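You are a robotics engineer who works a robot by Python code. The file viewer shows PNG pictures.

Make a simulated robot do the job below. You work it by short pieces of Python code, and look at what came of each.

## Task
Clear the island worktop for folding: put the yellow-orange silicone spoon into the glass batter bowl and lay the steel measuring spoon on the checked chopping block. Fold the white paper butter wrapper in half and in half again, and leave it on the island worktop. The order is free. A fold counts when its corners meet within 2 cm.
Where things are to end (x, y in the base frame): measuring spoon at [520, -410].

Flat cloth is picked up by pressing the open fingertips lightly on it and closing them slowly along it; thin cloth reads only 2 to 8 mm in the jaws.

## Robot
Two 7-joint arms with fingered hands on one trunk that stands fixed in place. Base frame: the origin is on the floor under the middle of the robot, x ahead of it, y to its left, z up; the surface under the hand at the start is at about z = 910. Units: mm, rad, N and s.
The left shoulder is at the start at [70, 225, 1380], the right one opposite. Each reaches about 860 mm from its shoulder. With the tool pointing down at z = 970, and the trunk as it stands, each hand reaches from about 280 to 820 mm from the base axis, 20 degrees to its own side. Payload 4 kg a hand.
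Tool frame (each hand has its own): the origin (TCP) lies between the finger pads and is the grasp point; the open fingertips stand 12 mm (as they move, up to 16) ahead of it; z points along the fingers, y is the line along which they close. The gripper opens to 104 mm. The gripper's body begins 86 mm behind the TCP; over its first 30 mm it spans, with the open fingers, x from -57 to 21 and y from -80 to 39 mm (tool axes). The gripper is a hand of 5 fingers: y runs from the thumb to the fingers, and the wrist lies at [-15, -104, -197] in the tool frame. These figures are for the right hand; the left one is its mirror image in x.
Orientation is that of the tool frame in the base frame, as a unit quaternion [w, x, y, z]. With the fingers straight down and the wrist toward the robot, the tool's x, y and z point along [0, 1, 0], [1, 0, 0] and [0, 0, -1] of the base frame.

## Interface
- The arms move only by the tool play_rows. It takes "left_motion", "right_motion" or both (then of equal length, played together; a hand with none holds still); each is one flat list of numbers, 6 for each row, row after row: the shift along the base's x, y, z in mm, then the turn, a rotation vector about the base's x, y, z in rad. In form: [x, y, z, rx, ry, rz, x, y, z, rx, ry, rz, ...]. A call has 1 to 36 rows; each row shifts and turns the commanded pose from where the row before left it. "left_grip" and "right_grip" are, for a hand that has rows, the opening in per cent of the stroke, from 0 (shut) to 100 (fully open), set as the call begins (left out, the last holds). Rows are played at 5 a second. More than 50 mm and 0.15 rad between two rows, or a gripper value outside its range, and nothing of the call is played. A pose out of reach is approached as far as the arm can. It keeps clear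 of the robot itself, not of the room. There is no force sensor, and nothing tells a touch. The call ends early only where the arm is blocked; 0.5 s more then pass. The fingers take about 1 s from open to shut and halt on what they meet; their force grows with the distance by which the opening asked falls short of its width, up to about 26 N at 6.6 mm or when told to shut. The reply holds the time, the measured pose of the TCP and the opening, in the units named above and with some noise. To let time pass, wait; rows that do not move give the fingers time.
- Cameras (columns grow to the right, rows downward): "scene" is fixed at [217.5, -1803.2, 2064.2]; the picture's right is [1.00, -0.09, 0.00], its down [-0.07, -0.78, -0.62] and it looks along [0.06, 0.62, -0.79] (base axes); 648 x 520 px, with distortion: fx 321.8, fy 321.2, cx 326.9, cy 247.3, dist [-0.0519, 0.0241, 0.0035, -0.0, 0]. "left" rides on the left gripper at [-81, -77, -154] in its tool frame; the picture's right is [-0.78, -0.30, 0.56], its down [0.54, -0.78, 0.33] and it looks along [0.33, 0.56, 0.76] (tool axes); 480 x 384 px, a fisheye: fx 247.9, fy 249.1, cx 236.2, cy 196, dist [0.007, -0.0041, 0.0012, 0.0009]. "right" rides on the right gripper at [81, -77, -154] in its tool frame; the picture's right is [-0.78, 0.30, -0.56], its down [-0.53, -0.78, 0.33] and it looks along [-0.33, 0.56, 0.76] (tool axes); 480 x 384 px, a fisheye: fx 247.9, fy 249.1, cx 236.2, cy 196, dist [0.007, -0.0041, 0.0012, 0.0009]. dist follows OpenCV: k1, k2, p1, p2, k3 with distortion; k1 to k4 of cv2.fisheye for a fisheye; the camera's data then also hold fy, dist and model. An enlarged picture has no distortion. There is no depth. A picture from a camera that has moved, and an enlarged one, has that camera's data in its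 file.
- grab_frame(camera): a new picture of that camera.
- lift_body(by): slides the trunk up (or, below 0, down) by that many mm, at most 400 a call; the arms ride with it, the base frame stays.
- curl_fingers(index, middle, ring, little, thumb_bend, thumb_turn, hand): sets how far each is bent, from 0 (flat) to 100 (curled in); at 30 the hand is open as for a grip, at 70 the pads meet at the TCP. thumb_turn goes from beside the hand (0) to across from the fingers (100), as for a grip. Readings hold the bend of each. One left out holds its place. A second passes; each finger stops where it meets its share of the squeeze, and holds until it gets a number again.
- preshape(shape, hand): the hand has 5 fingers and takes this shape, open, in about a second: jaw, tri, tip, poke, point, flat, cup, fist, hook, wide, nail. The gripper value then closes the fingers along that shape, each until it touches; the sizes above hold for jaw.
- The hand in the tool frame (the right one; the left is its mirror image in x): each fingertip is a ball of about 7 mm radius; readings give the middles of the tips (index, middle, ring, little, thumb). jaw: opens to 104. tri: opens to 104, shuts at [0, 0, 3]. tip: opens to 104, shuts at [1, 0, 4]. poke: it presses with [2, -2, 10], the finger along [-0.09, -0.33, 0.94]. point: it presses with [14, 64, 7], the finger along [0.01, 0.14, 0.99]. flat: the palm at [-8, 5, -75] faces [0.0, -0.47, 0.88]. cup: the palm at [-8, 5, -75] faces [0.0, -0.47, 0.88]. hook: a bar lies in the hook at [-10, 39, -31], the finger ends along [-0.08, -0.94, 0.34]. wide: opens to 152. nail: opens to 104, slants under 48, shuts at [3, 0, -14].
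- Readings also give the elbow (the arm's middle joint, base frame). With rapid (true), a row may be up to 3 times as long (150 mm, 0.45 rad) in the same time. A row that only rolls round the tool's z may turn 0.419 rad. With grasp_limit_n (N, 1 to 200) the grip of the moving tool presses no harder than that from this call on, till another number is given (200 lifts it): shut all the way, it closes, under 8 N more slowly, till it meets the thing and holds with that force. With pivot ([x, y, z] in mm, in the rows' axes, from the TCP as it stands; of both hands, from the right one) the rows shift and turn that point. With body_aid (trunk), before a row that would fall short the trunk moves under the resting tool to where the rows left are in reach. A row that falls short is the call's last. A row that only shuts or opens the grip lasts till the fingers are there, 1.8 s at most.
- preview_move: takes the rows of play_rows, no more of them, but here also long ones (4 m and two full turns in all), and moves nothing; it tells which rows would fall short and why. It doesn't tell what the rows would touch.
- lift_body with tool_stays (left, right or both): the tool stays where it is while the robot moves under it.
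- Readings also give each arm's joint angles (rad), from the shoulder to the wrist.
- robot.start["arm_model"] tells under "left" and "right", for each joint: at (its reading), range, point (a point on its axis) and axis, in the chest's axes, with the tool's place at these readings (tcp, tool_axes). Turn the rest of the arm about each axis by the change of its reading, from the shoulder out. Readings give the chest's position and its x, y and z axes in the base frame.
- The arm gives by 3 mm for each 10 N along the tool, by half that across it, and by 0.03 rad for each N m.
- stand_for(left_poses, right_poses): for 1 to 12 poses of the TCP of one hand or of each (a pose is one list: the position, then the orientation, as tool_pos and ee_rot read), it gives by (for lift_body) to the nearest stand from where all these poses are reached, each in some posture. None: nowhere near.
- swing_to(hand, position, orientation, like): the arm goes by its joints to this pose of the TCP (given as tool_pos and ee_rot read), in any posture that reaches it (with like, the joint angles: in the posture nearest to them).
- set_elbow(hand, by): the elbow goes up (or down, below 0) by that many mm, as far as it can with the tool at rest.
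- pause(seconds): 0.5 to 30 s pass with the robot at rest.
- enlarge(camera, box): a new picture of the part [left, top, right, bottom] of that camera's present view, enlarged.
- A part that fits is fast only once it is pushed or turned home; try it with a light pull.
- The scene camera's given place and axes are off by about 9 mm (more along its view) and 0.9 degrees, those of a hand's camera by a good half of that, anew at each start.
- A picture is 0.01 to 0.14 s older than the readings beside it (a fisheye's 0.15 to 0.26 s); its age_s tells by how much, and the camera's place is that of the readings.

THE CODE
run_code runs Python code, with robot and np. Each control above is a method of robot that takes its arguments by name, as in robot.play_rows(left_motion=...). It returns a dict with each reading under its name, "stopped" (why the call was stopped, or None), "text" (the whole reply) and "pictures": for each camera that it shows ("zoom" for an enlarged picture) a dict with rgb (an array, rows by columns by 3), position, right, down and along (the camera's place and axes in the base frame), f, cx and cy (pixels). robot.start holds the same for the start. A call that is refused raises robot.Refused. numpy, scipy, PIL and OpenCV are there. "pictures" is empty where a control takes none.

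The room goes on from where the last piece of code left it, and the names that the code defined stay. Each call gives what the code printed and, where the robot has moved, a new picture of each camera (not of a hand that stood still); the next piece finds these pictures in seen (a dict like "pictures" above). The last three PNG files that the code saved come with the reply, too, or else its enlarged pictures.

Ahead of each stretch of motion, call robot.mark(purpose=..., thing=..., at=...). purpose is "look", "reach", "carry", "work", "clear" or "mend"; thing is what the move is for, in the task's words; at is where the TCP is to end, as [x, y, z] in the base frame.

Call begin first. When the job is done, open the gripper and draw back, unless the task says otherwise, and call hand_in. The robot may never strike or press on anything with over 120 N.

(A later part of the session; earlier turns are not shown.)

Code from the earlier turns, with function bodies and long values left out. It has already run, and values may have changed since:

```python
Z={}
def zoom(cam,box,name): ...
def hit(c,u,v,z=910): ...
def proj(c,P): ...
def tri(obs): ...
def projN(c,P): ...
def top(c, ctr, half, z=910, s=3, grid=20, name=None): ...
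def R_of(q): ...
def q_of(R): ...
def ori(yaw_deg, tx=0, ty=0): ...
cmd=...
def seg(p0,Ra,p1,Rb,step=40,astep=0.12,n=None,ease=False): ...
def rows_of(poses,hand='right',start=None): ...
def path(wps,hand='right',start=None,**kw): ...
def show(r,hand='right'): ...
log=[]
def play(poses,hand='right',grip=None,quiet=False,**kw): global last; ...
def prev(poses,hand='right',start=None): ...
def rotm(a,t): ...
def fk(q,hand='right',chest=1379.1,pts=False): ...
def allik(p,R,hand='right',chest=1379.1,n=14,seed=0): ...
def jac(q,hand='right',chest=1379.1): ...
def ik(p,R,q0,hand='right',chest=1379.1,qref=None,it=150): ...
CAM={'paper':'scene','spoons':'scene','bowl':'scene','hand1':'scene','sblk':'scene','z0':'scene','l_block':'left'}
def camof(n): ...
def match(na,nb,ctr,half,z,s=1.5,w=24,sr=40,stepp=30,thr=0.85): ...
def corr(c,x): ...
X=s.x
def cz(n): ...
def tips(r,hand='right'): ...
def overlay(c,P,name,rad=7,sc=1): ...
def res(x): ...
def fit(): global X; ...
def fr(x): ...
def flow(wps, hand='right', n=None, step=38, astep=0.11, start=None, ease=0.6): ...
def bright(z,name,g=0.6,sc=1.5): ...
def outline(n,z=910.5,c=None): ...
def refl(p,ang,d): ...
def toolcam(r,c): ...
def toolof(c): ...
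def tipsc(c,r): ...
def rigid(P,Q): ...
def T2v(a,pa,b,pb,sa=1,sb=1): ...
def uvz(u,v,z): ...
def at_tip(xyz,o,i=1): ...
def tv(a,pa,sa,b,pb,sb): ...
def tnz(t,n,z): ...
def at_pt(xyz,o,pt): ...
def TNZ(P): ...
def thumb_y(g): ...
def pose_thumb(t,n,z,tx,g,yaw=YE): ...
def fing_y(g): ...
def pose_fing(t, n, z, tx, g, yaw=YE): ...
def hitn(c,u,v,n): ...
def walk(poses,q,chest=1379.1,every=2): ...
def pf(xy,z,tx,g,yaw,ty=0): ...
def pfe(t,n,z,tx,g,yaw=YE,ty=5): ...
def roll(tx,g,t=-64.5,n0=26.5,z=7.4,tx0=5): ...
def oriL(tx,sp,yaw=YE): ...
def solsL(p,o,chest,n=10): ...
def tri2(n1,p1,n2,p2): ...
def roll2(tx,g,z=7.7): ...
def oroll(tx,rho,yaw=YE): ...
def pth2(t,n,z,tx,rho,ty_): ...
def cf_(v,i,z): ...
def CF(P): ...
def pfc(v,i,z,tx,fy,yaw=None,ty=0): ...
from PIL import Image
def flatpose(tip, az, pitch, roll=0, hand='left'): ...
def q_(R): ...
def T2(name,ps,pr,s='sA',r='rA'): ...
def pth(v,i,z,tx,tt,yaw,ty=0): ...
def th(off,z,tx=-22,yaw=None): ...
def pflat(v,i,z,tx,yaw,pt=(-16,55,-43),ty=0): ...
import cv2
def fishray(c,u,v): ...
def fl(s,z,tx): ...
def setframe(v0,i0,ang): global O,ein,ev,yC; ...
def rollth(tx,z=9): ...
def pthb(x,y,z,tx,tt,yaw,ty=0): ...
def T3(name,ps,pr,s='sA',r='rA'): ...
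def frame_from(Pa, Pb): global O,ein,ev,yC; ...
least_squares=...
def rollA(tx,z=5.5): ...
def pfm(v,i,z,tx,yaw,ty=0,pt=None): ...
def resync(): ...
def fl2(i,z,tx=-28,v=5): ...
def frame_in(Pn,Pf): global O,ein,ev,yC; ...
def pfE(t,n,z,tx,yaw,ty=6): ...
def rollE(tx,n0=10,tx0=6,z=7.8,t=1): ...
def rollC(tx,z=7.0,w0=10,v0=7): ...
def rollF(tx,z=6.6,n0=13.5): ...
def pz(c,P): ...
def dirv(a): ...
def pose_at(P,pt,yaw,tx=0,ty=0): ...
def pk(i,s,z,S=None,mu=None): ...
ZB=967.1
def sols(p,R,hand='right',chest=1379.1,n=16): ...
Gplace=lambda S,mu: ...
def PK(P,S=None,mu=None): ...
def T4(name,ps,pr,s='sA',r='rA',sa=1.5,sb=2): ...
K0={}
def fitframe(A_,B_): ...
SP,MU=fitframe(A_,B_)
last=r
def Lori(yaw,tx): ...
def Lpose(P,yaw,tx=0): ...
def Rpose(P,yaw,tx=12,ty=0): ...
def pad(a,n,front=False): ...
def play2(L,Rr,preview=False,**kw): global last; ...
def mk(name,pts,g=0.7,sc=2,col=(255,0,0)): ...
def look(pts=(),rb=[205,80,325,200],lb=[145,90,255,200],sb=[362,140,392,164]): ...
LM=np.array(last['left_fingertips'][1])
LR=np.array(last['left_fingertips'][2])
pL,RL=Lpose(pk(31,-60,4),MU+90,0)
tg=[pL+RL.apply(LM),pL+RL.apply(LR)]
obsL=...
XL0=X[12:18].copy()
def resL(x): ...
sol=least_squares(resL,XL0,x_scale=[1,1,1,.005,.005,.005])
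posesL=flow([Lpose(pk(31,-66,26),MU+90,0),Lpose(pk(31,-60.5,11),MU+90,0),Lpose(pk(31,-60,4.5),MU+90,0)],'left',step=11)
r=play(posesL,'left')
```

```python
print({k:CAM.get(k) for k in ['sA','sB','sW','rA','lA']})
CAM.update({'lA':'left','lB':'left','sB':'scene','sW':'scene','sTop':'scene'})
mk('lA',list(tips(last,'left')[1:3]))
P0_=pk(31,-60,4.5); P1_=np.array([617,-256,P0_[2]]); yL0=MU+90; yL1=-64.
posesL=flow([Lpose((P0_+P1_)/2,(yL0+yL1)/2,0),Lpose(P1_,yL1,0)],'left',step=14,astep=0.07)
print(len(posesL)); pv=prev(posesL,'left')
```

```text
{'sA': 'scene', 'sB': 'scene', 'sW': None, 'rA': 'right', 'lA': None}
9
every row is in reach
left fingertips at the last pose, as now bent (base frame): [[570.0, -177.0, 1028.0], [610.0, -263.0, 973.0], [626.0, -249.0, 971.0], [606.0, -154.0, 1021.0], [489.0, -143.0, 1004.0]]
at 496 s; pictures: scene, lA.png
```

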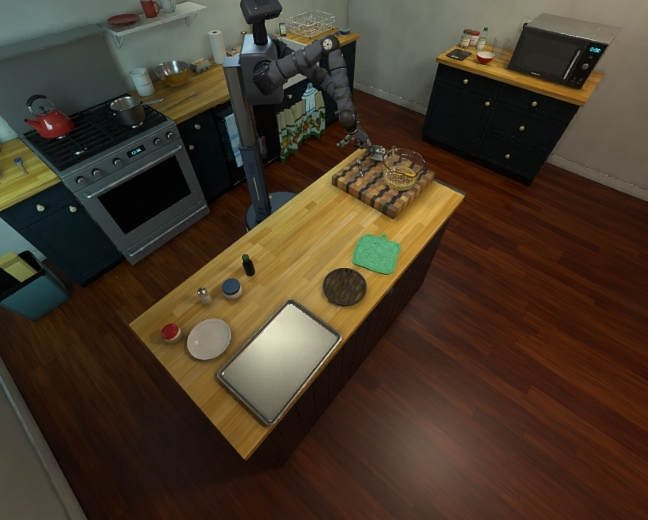

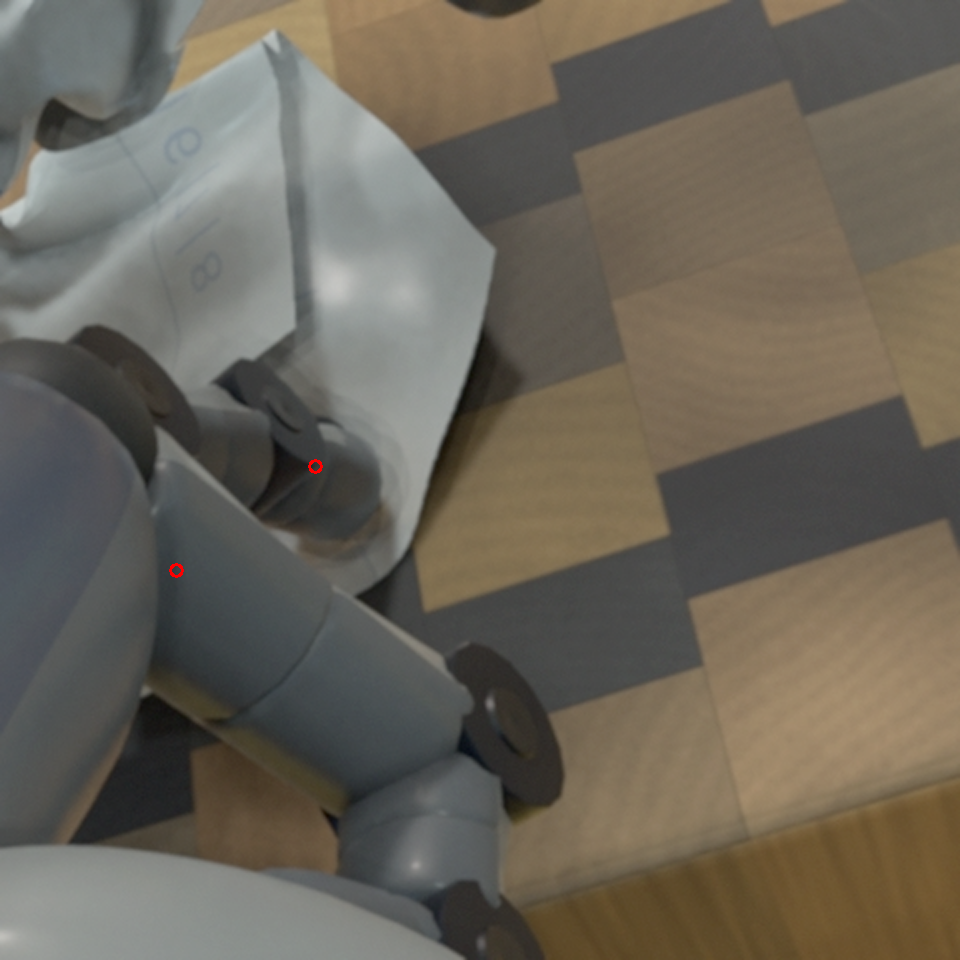

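```python
robot.mark(purpose='work',thing='butter wrapper',at=[float(x) for x in np.round(posesL[-1][0])])
r=play(posesL,'left')
look(list(tips(last,'left')[1:3]),rb=[200,50,310,160],lb=[135,85,245,195],sb=[360,137,392,163])
```

```text
t 498.0 stopped None pos [ 559.7 -188.1  973.3] err [ 0.54 -0.02  2.14] rot err(deg) [-0.78 -0.73 -0.  ] w 76.1
 bend [100.0, 12.0, 13.0, 100.0, 9.0, 64.0] joints [1.098, -0.248, -1.342, 0.454, 1.756, -0.885, -0.621] elbow [354.4, 124.4, 1239.8] chest [-1.3, -0.8, 1380.2]
 tips [[570.2, -176.4, 1029.3], [609.2, -262.7, 976.5], [622.1, -251.2, 976.1], [606.2, -153.9, 1023.8], [489.0, -143.1, 1003.7]]
sA (520, 648, 3) 4795.6 -414.6 1727.0
rA (480, 480, 3) 888.4 159.1 609.3
lA (480, 480, 3) 953.7 443.6 483.8
at 502 s; pictures: scene, left, sA.png, rA.png, lA.png
```

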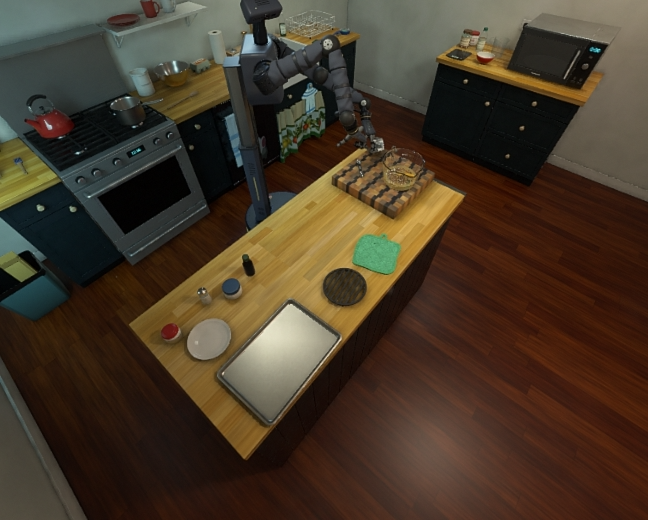

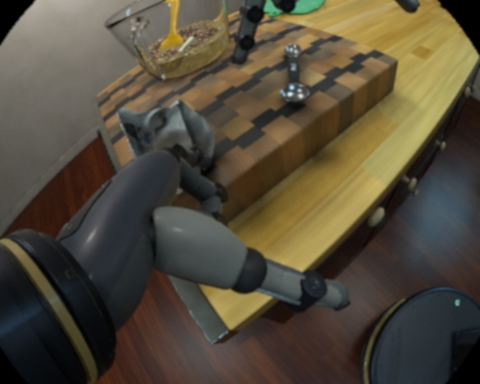

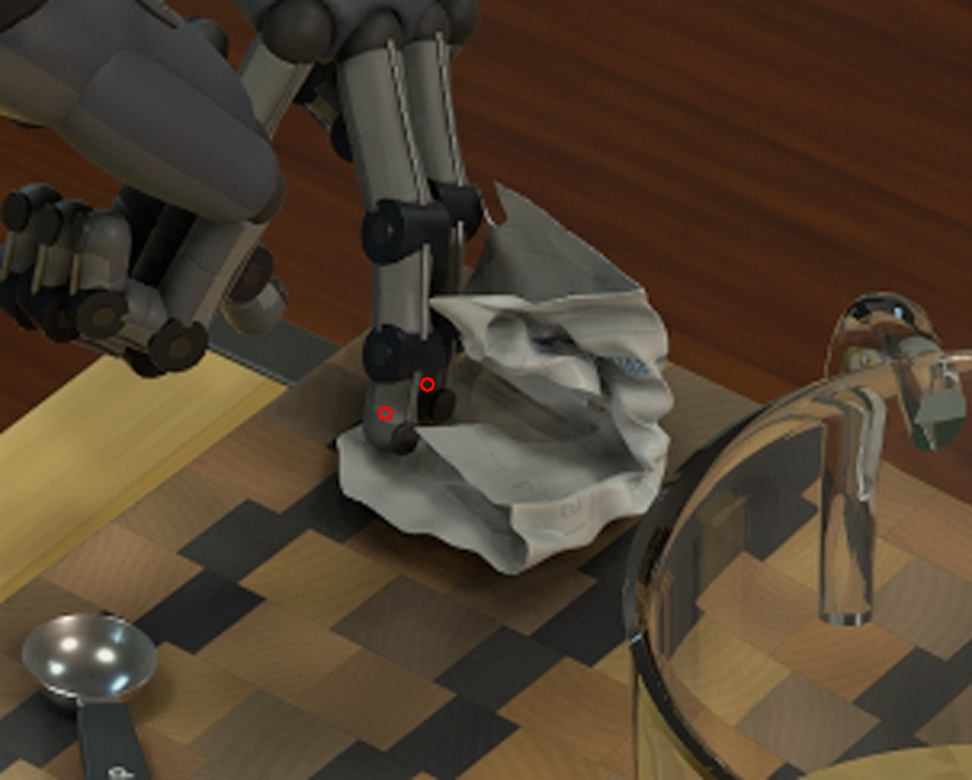

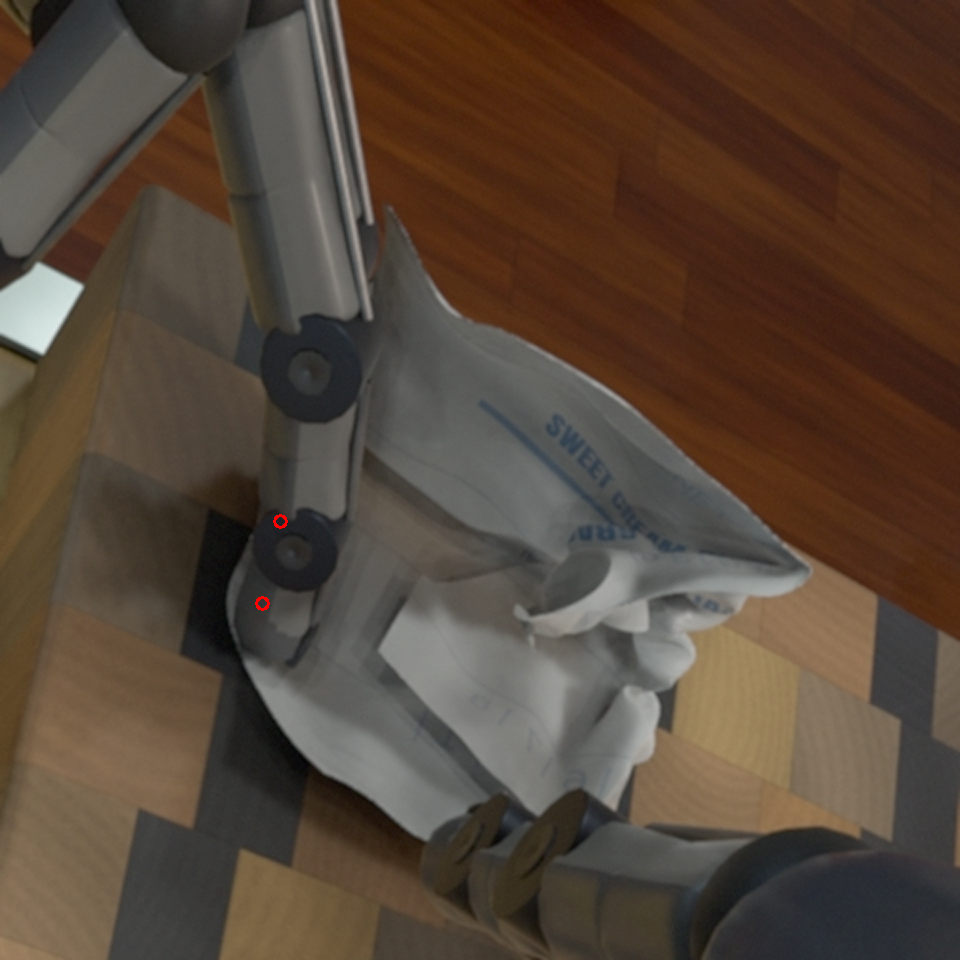

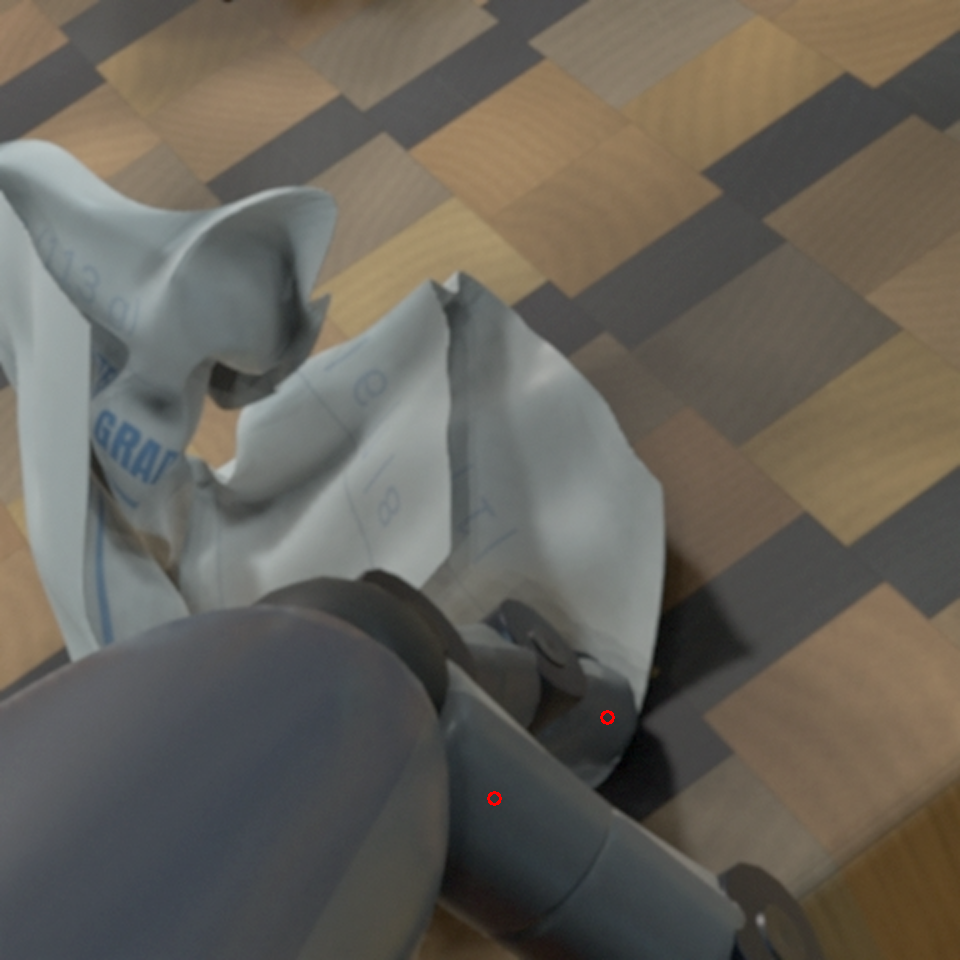

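```python
def T5(name,s=None,r=None,l=None):
    obs=[]
    if s: obs.append((cz('sA'),s[0]/1.5,s[1]/1.5))
    if r: obs.append((cz('rA'),r[0]/2,r[1]/2))
    if l: obs.append((cz('lA'),l[0]/2,l[1]/2))
    P,e=tri(obs); print(name,np.round(P,1),'pk',np.round(PK(P),1),e); return P
K1={}
K1['F']=T5('F',(415,425),(380,651),(451,550))
K1['I']=T5('I',(343,490),(320,768),(662,488))
K1['apex']=T5('apex',(515,573),None,(460,272))
K1['strip']=T5('strip',(513,507),None,(435,282))
K1['A']=T5('A',(428,298),(520,610),(333,200))
K1['N']=T5('N',(497,182),None,(88,320))
K1['rc']=T5('rc',(645,290),(810,572),None)
K1['J']=T5('J',(337,440),(228,610),None)
K1['E']=T5('E',(482,424),(422,577),None)
old={'apex':(58,13),'I':(72,-39),'F':(45,-40)}
SP,MU=fitframe(np.array(list(old.values()),float),np.array([K1[k][:2] for k in old])); print(SP,MU)
for k,P in K1.items(): print(k,np.round(PK(P)))
r=robot.grab_frame(camera='left')
print(np.round([PK(t) for t in tips(last,'left')[1:3]],1), last['left_fingertips'])
```

```text
F [ 619.2 -279.2  987.9] pk [ 12.1 -57.3  20.8] [7.4 2.2 9.3]
I [ 598.8 -293.2  980.8] pk [ 35.8 -64.3  13.7] [7.2 1.  7.3]
apex [ 635.2 -334.7  984.8] pk [44.9 -9.8 17.7] [8.8 8.8]
strip [ 633.9 -322.6  994. ] pk [ 36.4 -18.5  26.9] [6.5 6.5]
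A [ 614.3 -289.2 1030.3] pk [ 22.9 -54.9  63.2] [ 5.4  5.  10.1]
N [ 632.9 -261.1 1043.4] pk [-10.6 -58.2  76.3] [3.8 3.8]
rc [ 657.8 -307.7 1038.9] pk [ 9.8 -9.4 71.8] [0.4 0.4]
J [ 600.3 -262.   972.4] pk [ 10.7 -82.9   5.3] [4.1 4.1]
E [ 633.6 -273.1  982.5] pk [ -1.7 -50.1  15.4] [3.6 3.6]
[ 679.52 -293.87  967.1 ] -151.5107339641591
F [ 46. -42.  21.]
I [ 71. -39.  14.]
apex [58. 15. 18.]
strip [54.  3. 27.]
A [ 55. -35.  63.]
N [ 25. -51.  76.]
rc [26.  2. 72.]
J [ 54. -66.   5.]
E [ 30. -40.  15.]
[[ 46.9 -60.9   9.4]
 [ 30.2 -64.9   9. ]] [[-5.7, -4.9, -57.7], [10.5, 88.8, -5.6], [26.2, 84.1, -11.0], [35.8, -9.5, -67.2], [-52.1, -70.9, -14.6]]
at 506 s; pictures: none, as the robot has not moved
```

```python
look(list(tips(last,'left')[1:3]),rb=[200,50,310,160],lb=[135,85,245,195],sb=[360,137,392,163])
```

```text
sA (520, 648, 3) 4795.6 -414.6 1727.0
rA (480, 480, 3) 888.4 159.1 609.3
lA (480, 480, 3) 953.7 443.6 483.8
at 507 s; pictures: sA.png, rA.png, lA.png
```

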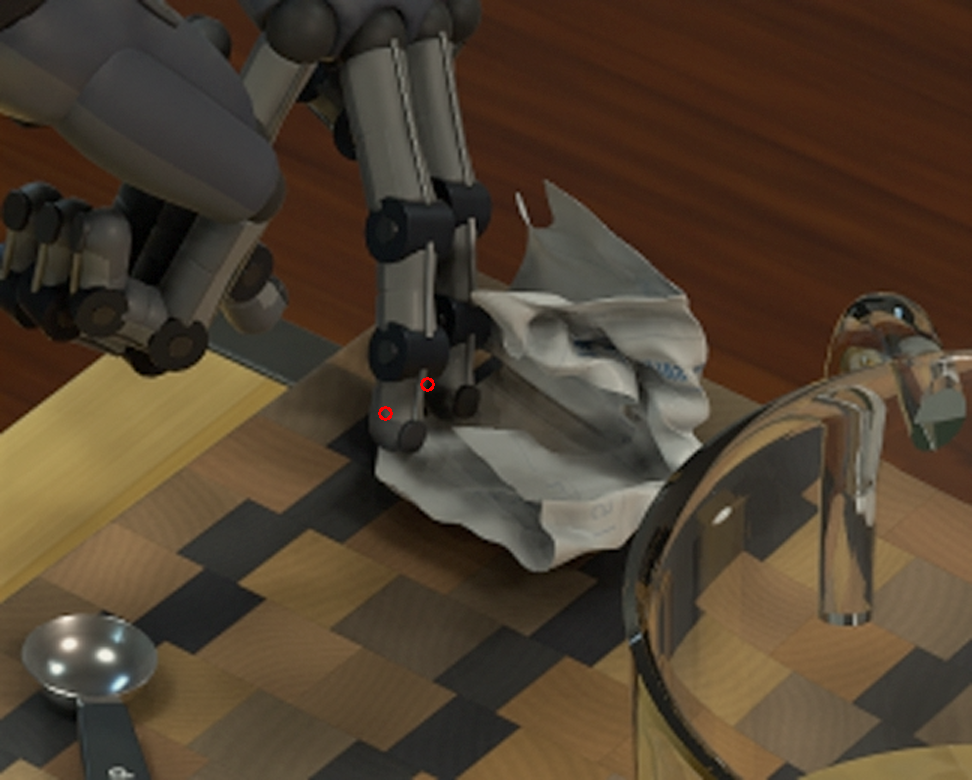

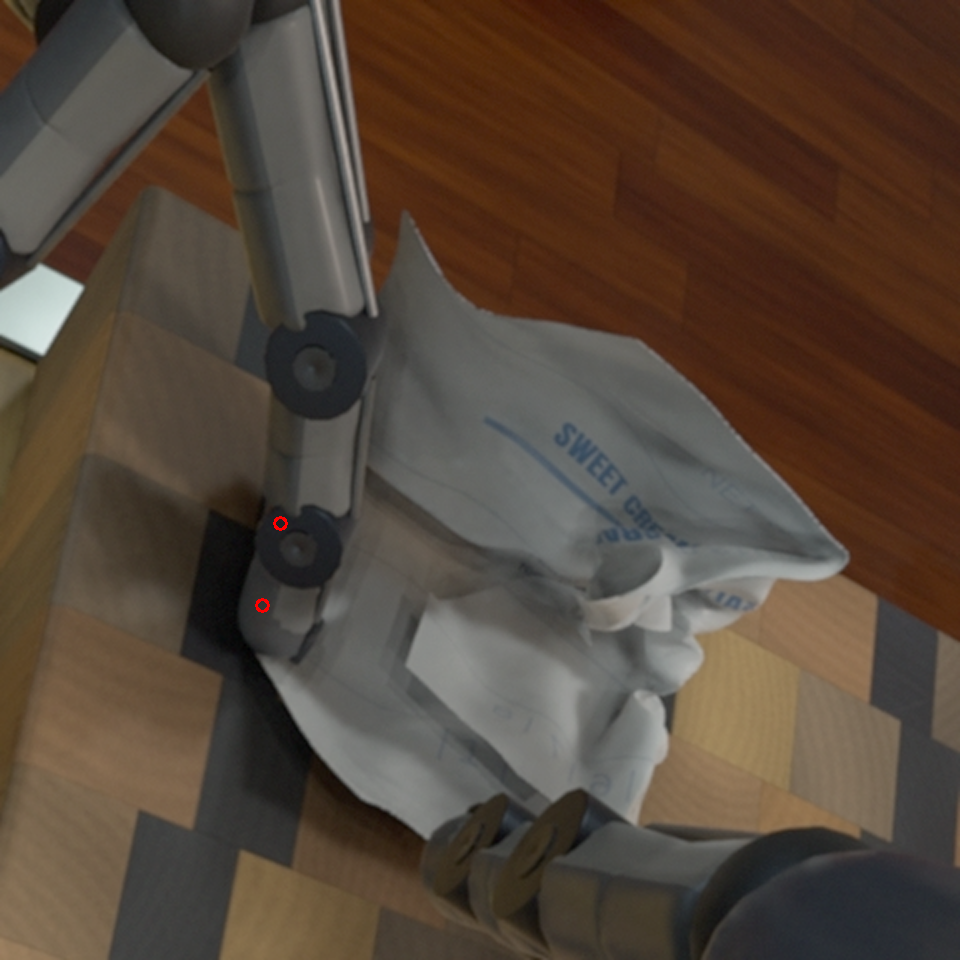

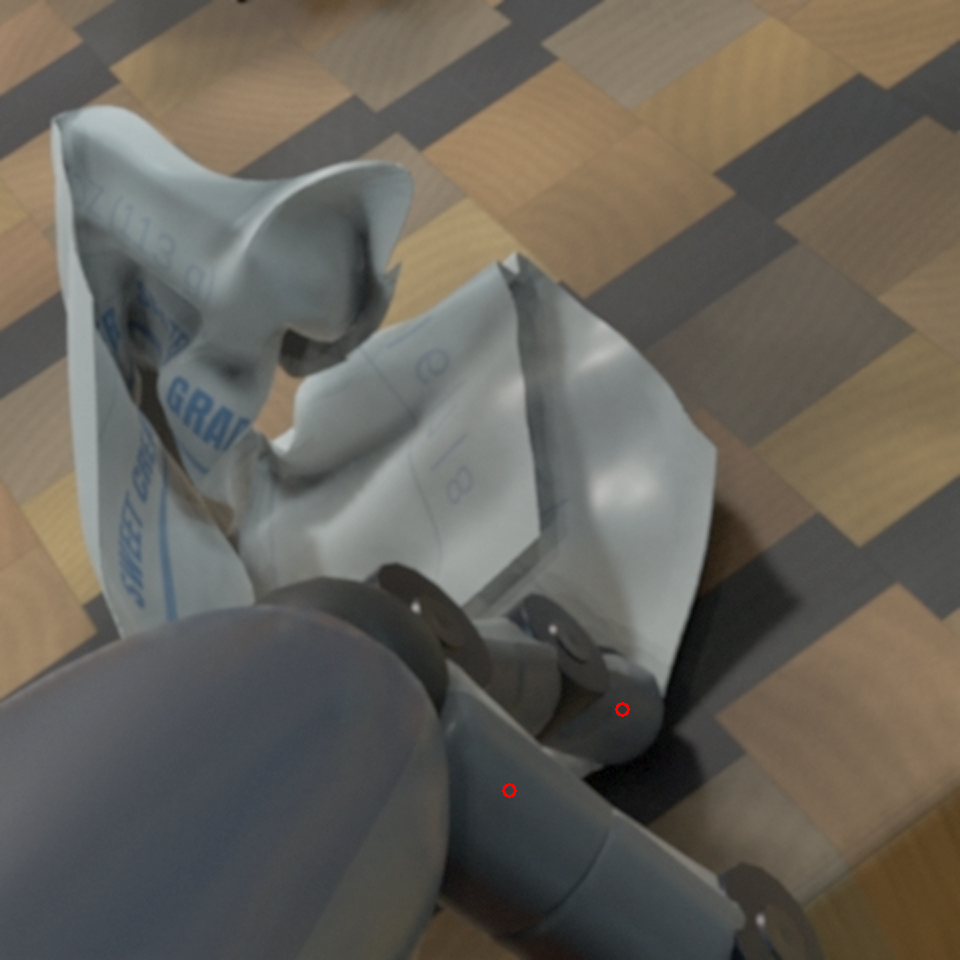

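```python
robot.mark(purpose='mend',thing='butter wrapper',at=[float(x) for x in np.round(cmd['left'][0]+[0,0,18])])
p,R=cmd['left']
r=play([(p+[0,0,4],R),(p+[-1,2,11],R),(p+[-2,4,18],R)],'left')
look(list(tips(last,'left')[1:3]),rb=[200,50,310,160],lb=[135,85,245,195],sb=[360,137,392,163])
```

```text
t 508.1 stopped None pos [ 557.2 -184.1  989.9] err [ 0.04 -0.02  0.74] rot err(deg) [ 0.06 -0.06  0.18] w 76.1
 bend [100.0, 12.0, 12.0, 100.0, 9.0, 64.0] joints [1.117, -0.176, -1.37, 0.607, 1.712, -0.894, -0.489] elbow [363.1, 150.1, 1245.2] chest [-1.0, -0.3, 1380.2]
 tips [[568.3, -173.2, 1046.0], [606.5, -258.5, 990.8], [624.7, -245.3, 990.5], [604.2, -150.4, 1040.4], [486.7, -139.8, 1021.8]]
sA (520, 648, 3) 4795.6 -414.6 1727.0
rA (480, 480, 3) 888.4 159.1 609.3
lA (480, 480, 3) 953.7 443.6 483.8
at 509 s; pictures: scene, left, sA.png, rA.png, lA.png
```

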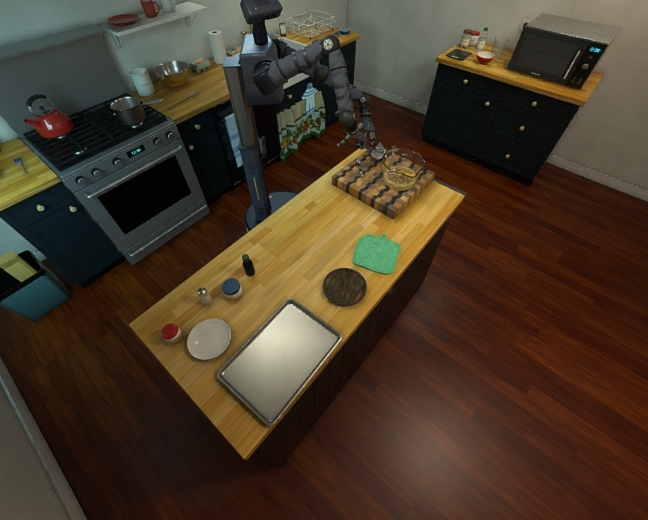

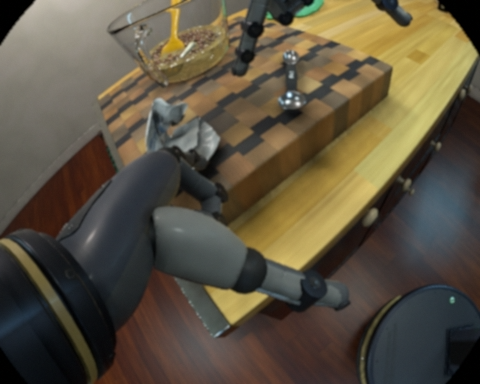

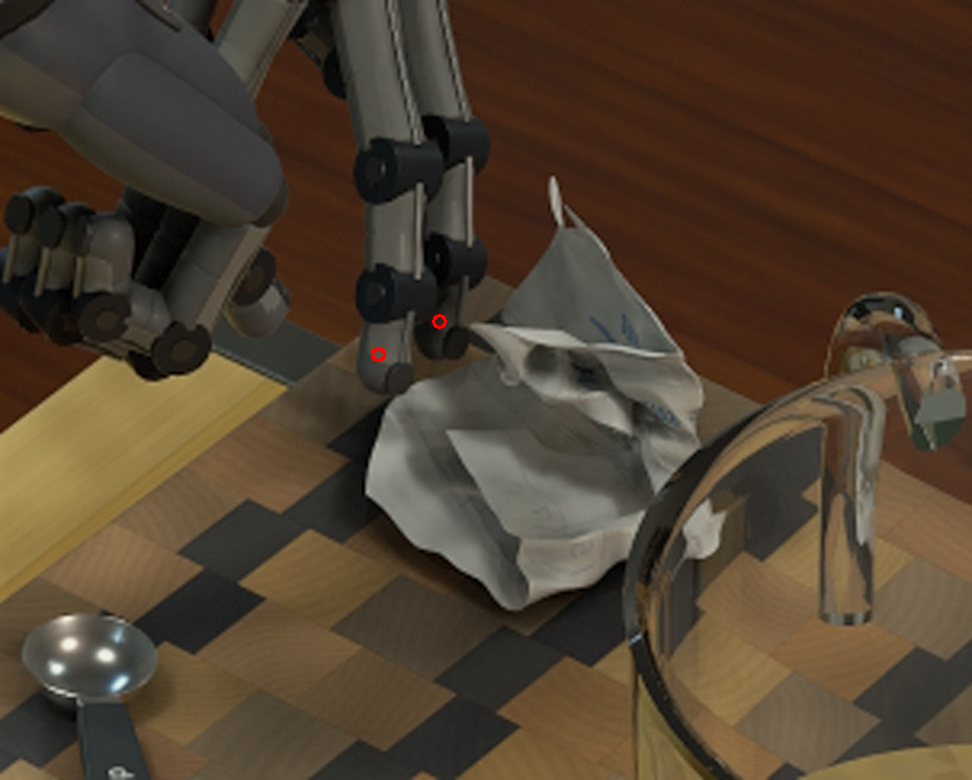

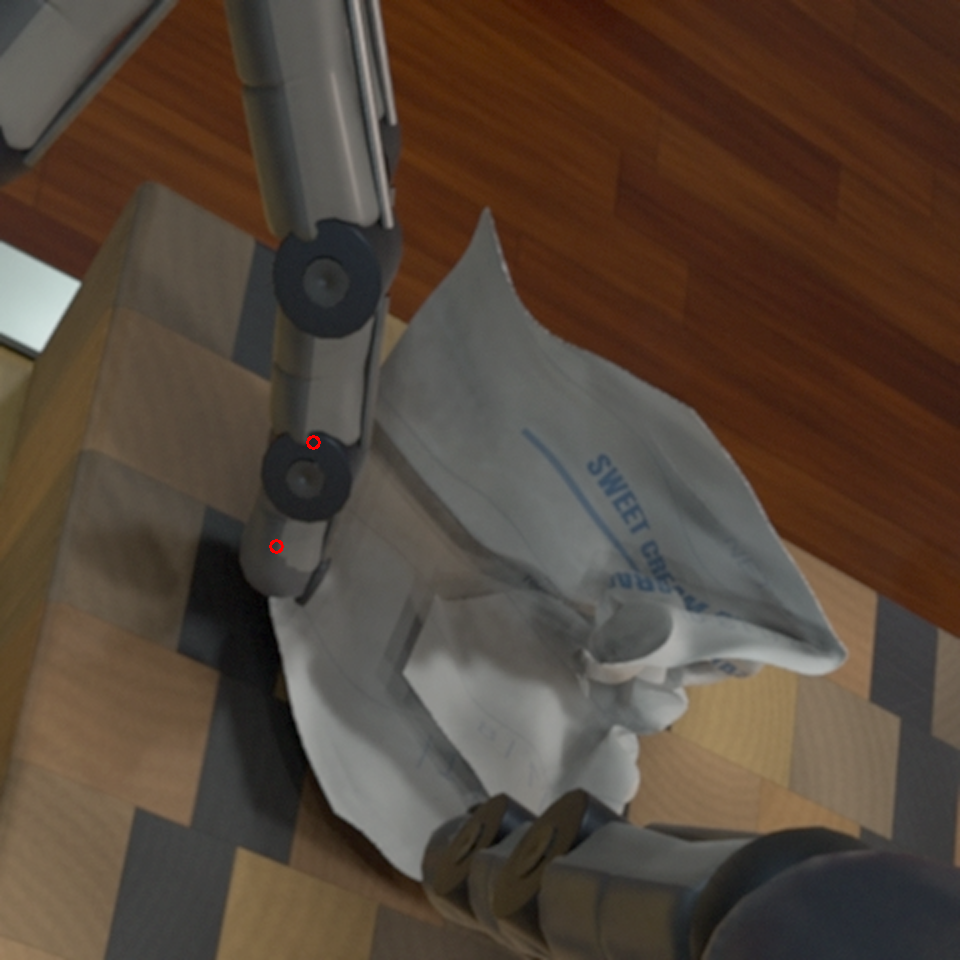

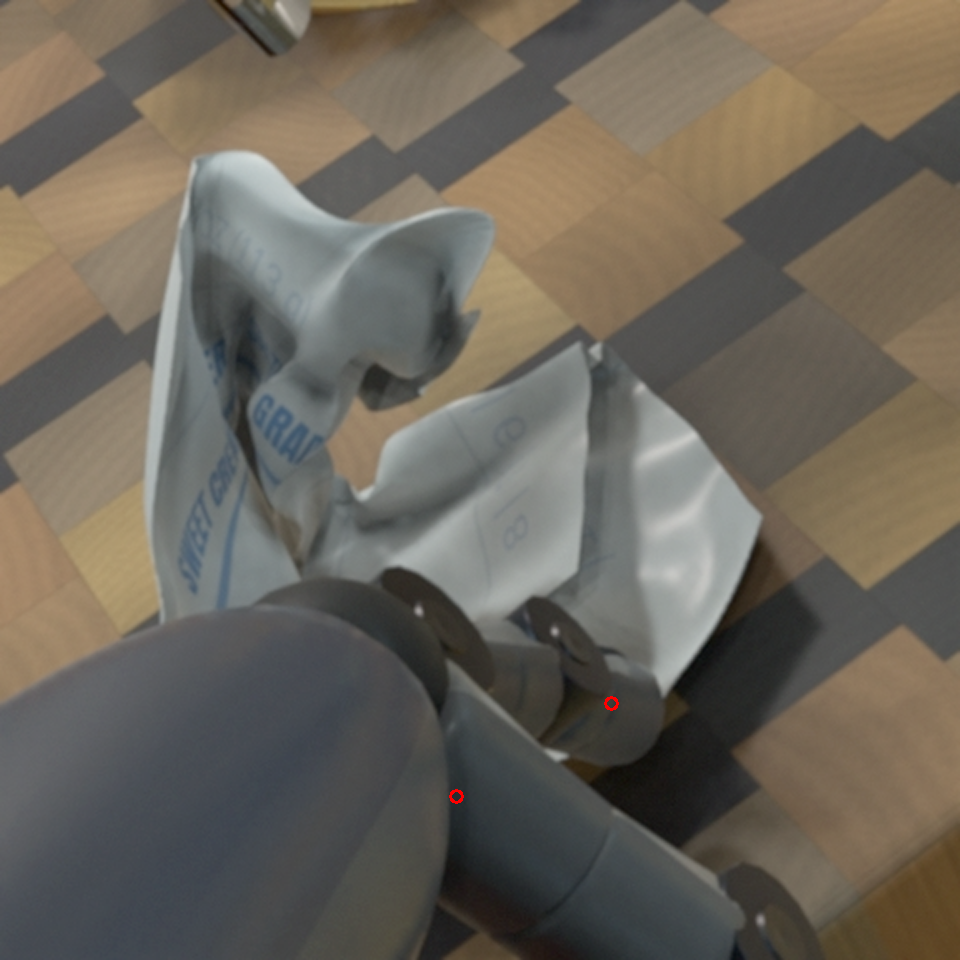

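```python
K1={}
K1['F']=T5('F',(447,429),(404,670),(579,573))
K1['I']=T5('I',(366,492),(333,812),(761,517))
K1['apex']=T5('apex',(517,609),None,(603,342))
K1['strip']=T5('strip',(521,538),None,(581,341))
K1['A']=T5('A',(468,325),(588,650),(494,222))
K1['N']=T5('N',(563,204),(695,410),None)
K1['L']=T5('L',(554,177),(488,208),None)
K1['rc']=T5('rc',(683,354),(845,655),(195,160))
K1['J']=T5('J',(390,402),(270,600),None)
K1['E']=T5('E',(520,432),(435,597),None)
old={'apex':(58,13),'I':(72,-39),'F':(45,-40)}
SP,MU=fitframe(np.array(list(old.values()),float),np.array([K1[k][:2] for k in old])); print(SP,MU)
for k,P in K1.items(): print(k,np.round(PK(P)),np.round(TNZ(P)[:2]))
print(np.round([PK(t) for t in tips(last,'left')[1:3]],1), last['left_fingertips'])
for px in [(380,420),(385,378),(420,490),(470,555)]:
    print(px,[np.round(PK(hit(cz('rA'),px[0]/2,px[1]/2,ZB+z))[:2]).tolist() for z in (3,10,17)])
```

```text
F [ 619.5 -284.6  986.5] pk [ 48.3 -36.7  19.4] [0.1 0.7 0.8]
I [ 597.4 -298.9  979.3] pk [ 74.5 -34.8  12.2] [0.2 0.3 0.3]
apex [ 630.1 -340.9  974.4] pk [65.9 17.8  7.3] [2.1 2.1]
strip [ 629.4 -329.8  985.7] pk [61.2  7.7 18.6] [0.4 0.4]
A [ 616.6 -301.5 1028.8] pk [ 58.9 -23.3  61.7] [0.7 0.9 0.7]
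N [ 642.7 -279.1 1045.4] pk [ 25.3 -30.6  78.3] [0.2 0.2]
L [ 652.5 -232.  1021.7] pk [ -5.8 -67.3  54.6] [0.1 0.1]
rc [ 665.5 -321.5 1029.8] pk [25.5 17.5 62.7] [0.5 0.5 1. ]
J [ 609.3 -263.   979.6] pk [ 46.9 -60.7  12.5] [0.6 0.6]
E [ 641.4 -275.   978.2] pk [ 24.5 -34.8  11.1] [0.7 0.7]
[ 677.88 -304.14  967.1 ] -155.64848045305436
F [ 45. -42.  19.] [514. 148.]
I [ 71. -38.  12.] [489. 143.]
apex [59. 14.  7.] [482. 196.]
strip [55.  3. 19.] [490. 187.]
A [ 55. -28.  62.] [501. 158.]
N [ 22. -37.  78.] [535. 161.]
L [ -7. -76.  55.] [575. 134.]
rc [18. 11. 63.] [521. 207.]
J [ 45. -66.  13.] [522. 126.]
E [ 21. -42.  11.] [537. 157.]
[[ 46.2 -71.   23.7]
 [ 24.2 -75.5  23.4]] [[-5.7, -4.9, -57.7], [10.4, 88.5, -4.9], [31.2, 84.7, -12.3], [35.8, -9.5, -67.2], [-52.1, -70.9, -14.6]]
(380, 420) [[-10.0, -66.0], [-3.0, -67.0], [4.0, -68.0]]
(385, 378) [[-19.0, -70.0], [-11.0, -70.0], [-4.0, -71.0]]
(420, 490) [[-4.0, -53.0], [3.0, -54.0], [10.0, -55.0]]
(470, 555) [[-1.0, -38.0], [6.0, -40.0], [13.0, -41.0]]
at 509 s; pictures: none, as the robot has not moved
```

```python
LM=np.array(last['left_fingertips'][1]); LR=np.array(last['left_fingertips'][2]); LP=(LM+LR)/2
yL=MU+90-3; yR=MU+180
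Lp=lambda i,s,z: Lpose(pk(i,s,z),yL,0)
Rp=lambda i,s,z,tx=10,yaw=None: Rpose(pk(i,s,z),yR if yaw is None else yaw,tx)
pL,RL=Lp(29,-57.5,6.5); print(np.round([PK(pL+RL.apply(LM)),PK(pL+RL.apply(LR))],1))
print('right tip now',np.round(PK(tips(last)[0])))
posesL=flow([Lp(31,-62,22),Lp(29,-58,13),Lp(29,-57.5,6.5)],'left',step=7); 
posesR=flow([Rp(82,-26,47),Rp(52,-26,33),Rp(40,-26,24)],step=16)
posesR+=flow([Rp(37,-26,6.5)],step=7,start=posesR[-1])
n=len(posesR); print(len(posesL),n); posesL=pad(posesL,n)
drag=flow([Rp(58,-22,6.5)],step=3.5,start=posesR[-1]); print(len(drag))
pv=play2(pad(posesL,n+len(drag)),posesR+drag,preview=True)
```

```text
[[ 40.1 -56.2   6.5]
 [ 17.9 -58.8   6.5]]
right tip now [114. -37.  82.]
7 13
9
left hand would fall short: row 4, 5, 6 (row 4: the arm is stretched; short by 4.0 mm and 0.017 rad; the last pose is in reach with the trunk moved by -50.0 mm; with body_aid the robot looks for a place from which the rows are in reach)
left fingertips at the last pose, as now bent (base frame): [[586.0, -182.0, 1029.0], [618.0, -270.0, 974.0], [637.0, -258.0, 974.0], [624.0, -162.0, 1024.0], [509.0, -141.0, 1004.0]]
right fingertips at the last pose, as now bent (base frame): [[615.0, -309.0, 974.0], [547.0, -362.0, 1035.0], [552.0, -376.0, 1039.0], [557.0, -386.0, 1044.0], [457.0, -334.0, 1004.0]]
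at 509 s; pictures: scene
```

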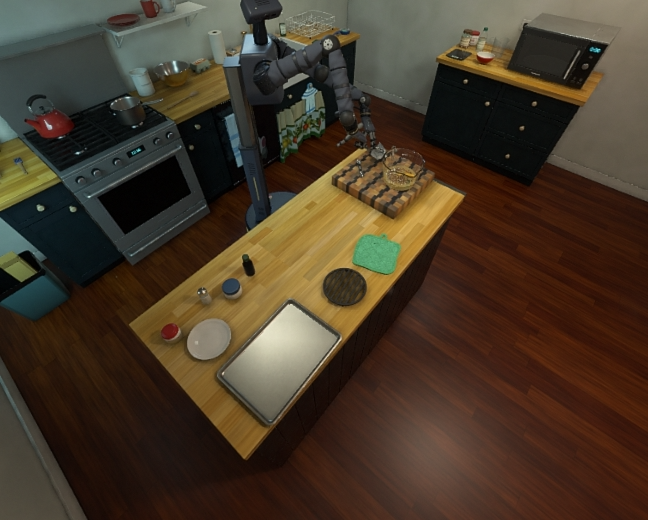

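```python
robot.mark(purpose='reach',thing='butter wrapper',at=[float(x) for x in np.round(pL)])
r=robot.lift_body(by=-90,tool_stays='both'); last=r; log.append(r); show(r,'left'); show(r,'right')
pv=play2(pad(posesL,n+len(drag)),posesR+drag,preview=True)
```

```text
t 510.7 stopped None pos [ 556.1 -184.3  989.2] err [-1.06 -0.22  0.04] rot err(deg) [ 0.04 -0.06  0.07] w 76.1
 bend [100.0, 12.0, 12.0, 100.0, 9.0, 64.0] joints [1.274, -0.073, -1.419, 0.862, 1.733, -0.948, -0.25] elbow [385.5, 181.0, 1196.5] chest [0.2, -0.1, 1289.7]
 tips [[567.3, -173.4, 1045.3], [605.3, -258.8, 990.1], [623.4, -245.7, 989.8], [603.2, -150.7, 1039.7], [485.7, -139.8, 1021.1]]
t 510.7 stopped None pos [ 485.7 -364.9 1057. ] err [-0.38  0.17  1.58] rot err(deg) [0.11 0.02 0.03] w 147.5
 bend [9.0, 100.0, 100.0, 100.0, 22.0, 65.0] joints [2.257, -0.096, 2.445, 1.881, -1.66, -0.878, -2.025] elbow [333.9, -204.6, 1486.8] chest [0.2, -0.1, 1289.7]
 tips [[559.6, -317.8, 1051.6], [494.8, -372.5, 1115.3], [499.8, -385.6, 1119.6], [505.2, -395.3, 1123.5], [403.1, -347.7, 1086.9]]
every row is in reach
left fingertips at the last pose, as now bent (base frame): [[586.0, -182.0, 1030.0], [618.0, -270.0, 975.0], [636.0, -258.0, 974.0], [624.0, -162.0, 1024.0], [508.0, -141.0, 1005.0]]
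right fingertips at the last pose, as now bent (base frame): [[615.0, -308.0, 974.0], [547.0, -361.0, 1034.0], [552.0, -376.0, 1039.0], [557.0, -386.0, 1044.0], [458.0, -334.0, 1003.0]]
at 511 s; pictures: scene
```

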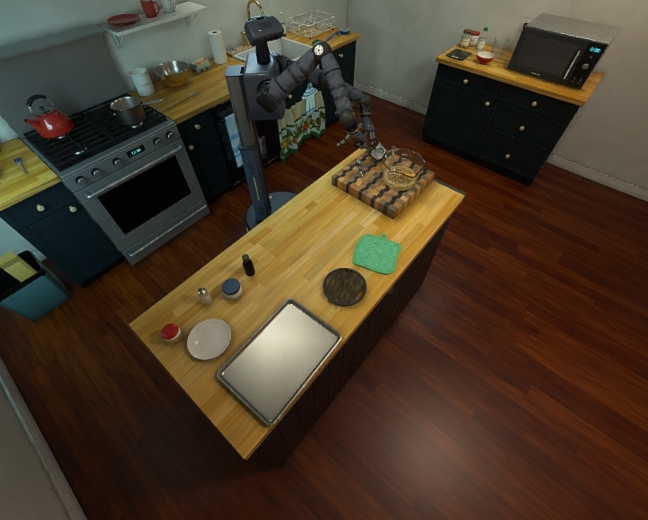

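```python
robot.mark(purpose='work',thing='butter wrapper',at=[float(x) for x in np.round(posesR[-1][0])])
r=play2(posesL,posesR)
print(np.round([PK(t) for t in tips(r,'left')[1:3]],1),np.round(PK(tips(r)[0]),1))
look([tips(last)[0]],rb=[195,80,315,200],lb=[135,85,245,195],sb=[356,137,394,167])
```

```text
t 513.6 stopped None pos [ 575.  -190.9  975. ] err [-0.29  0.34  2.53] rot err(deg) [-0.14 -0.03  0.2 ] w 76.1
 bend [100.0, 12.0, 11.0, 100.0, 9.0, 64.0] joints [1.272, -0.23, -1.382, 0.52, 1.836, -1.025, -0.553] elbow [374.4, 132.3, 1201.3] chest [-0.3, 1.3, 1291.0]
 tips [[586.2, -181.1, 1031.3], [618.5, -270.0, 977.5], [635.8, -258.4, 977.5], [623.8, -161.3, 1026.3], [507.8, -141.1, 1006.1]]
t 513.6 stopped None pos [ 557.6 -342.   976.9] err [-0.48 -1.31  0.92] rot err(deg) [ 0.12 -0.1   0.14] w 148.2
 bend [9.0, 100.0, 100.0, 100.0, 22.0, 65.0] joints [2.019, -0.059, 2.567, 1.62, -1.52, -0.768, -1.965] elbow [373.9, -215.2, 1416.8] chest [-0.3, 1.3, 1291.0]
 tips [[633.1, -296.7, 975.7], [564.6, -350.7, 1035.4], [569.0, -364.0, 1039.6], [574.1, -373.9, 1043.5], [474.5, -323.1, 1004.3]]
[[ 40.  -55.5  10.4]
 [ 19.4 -59.   10.4]] [ 37.7 -25.2   8.6]
sA (520, 648, 3) 4795.6 -399.2 1696.2
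rA (480, 480, 3) 892.7 161.7 464.9
lA (480, 480, 3) 953.7 443.6 483.8
at 517 s; pictures: scene, right, left, sA.png, rA.png, lA.png
```

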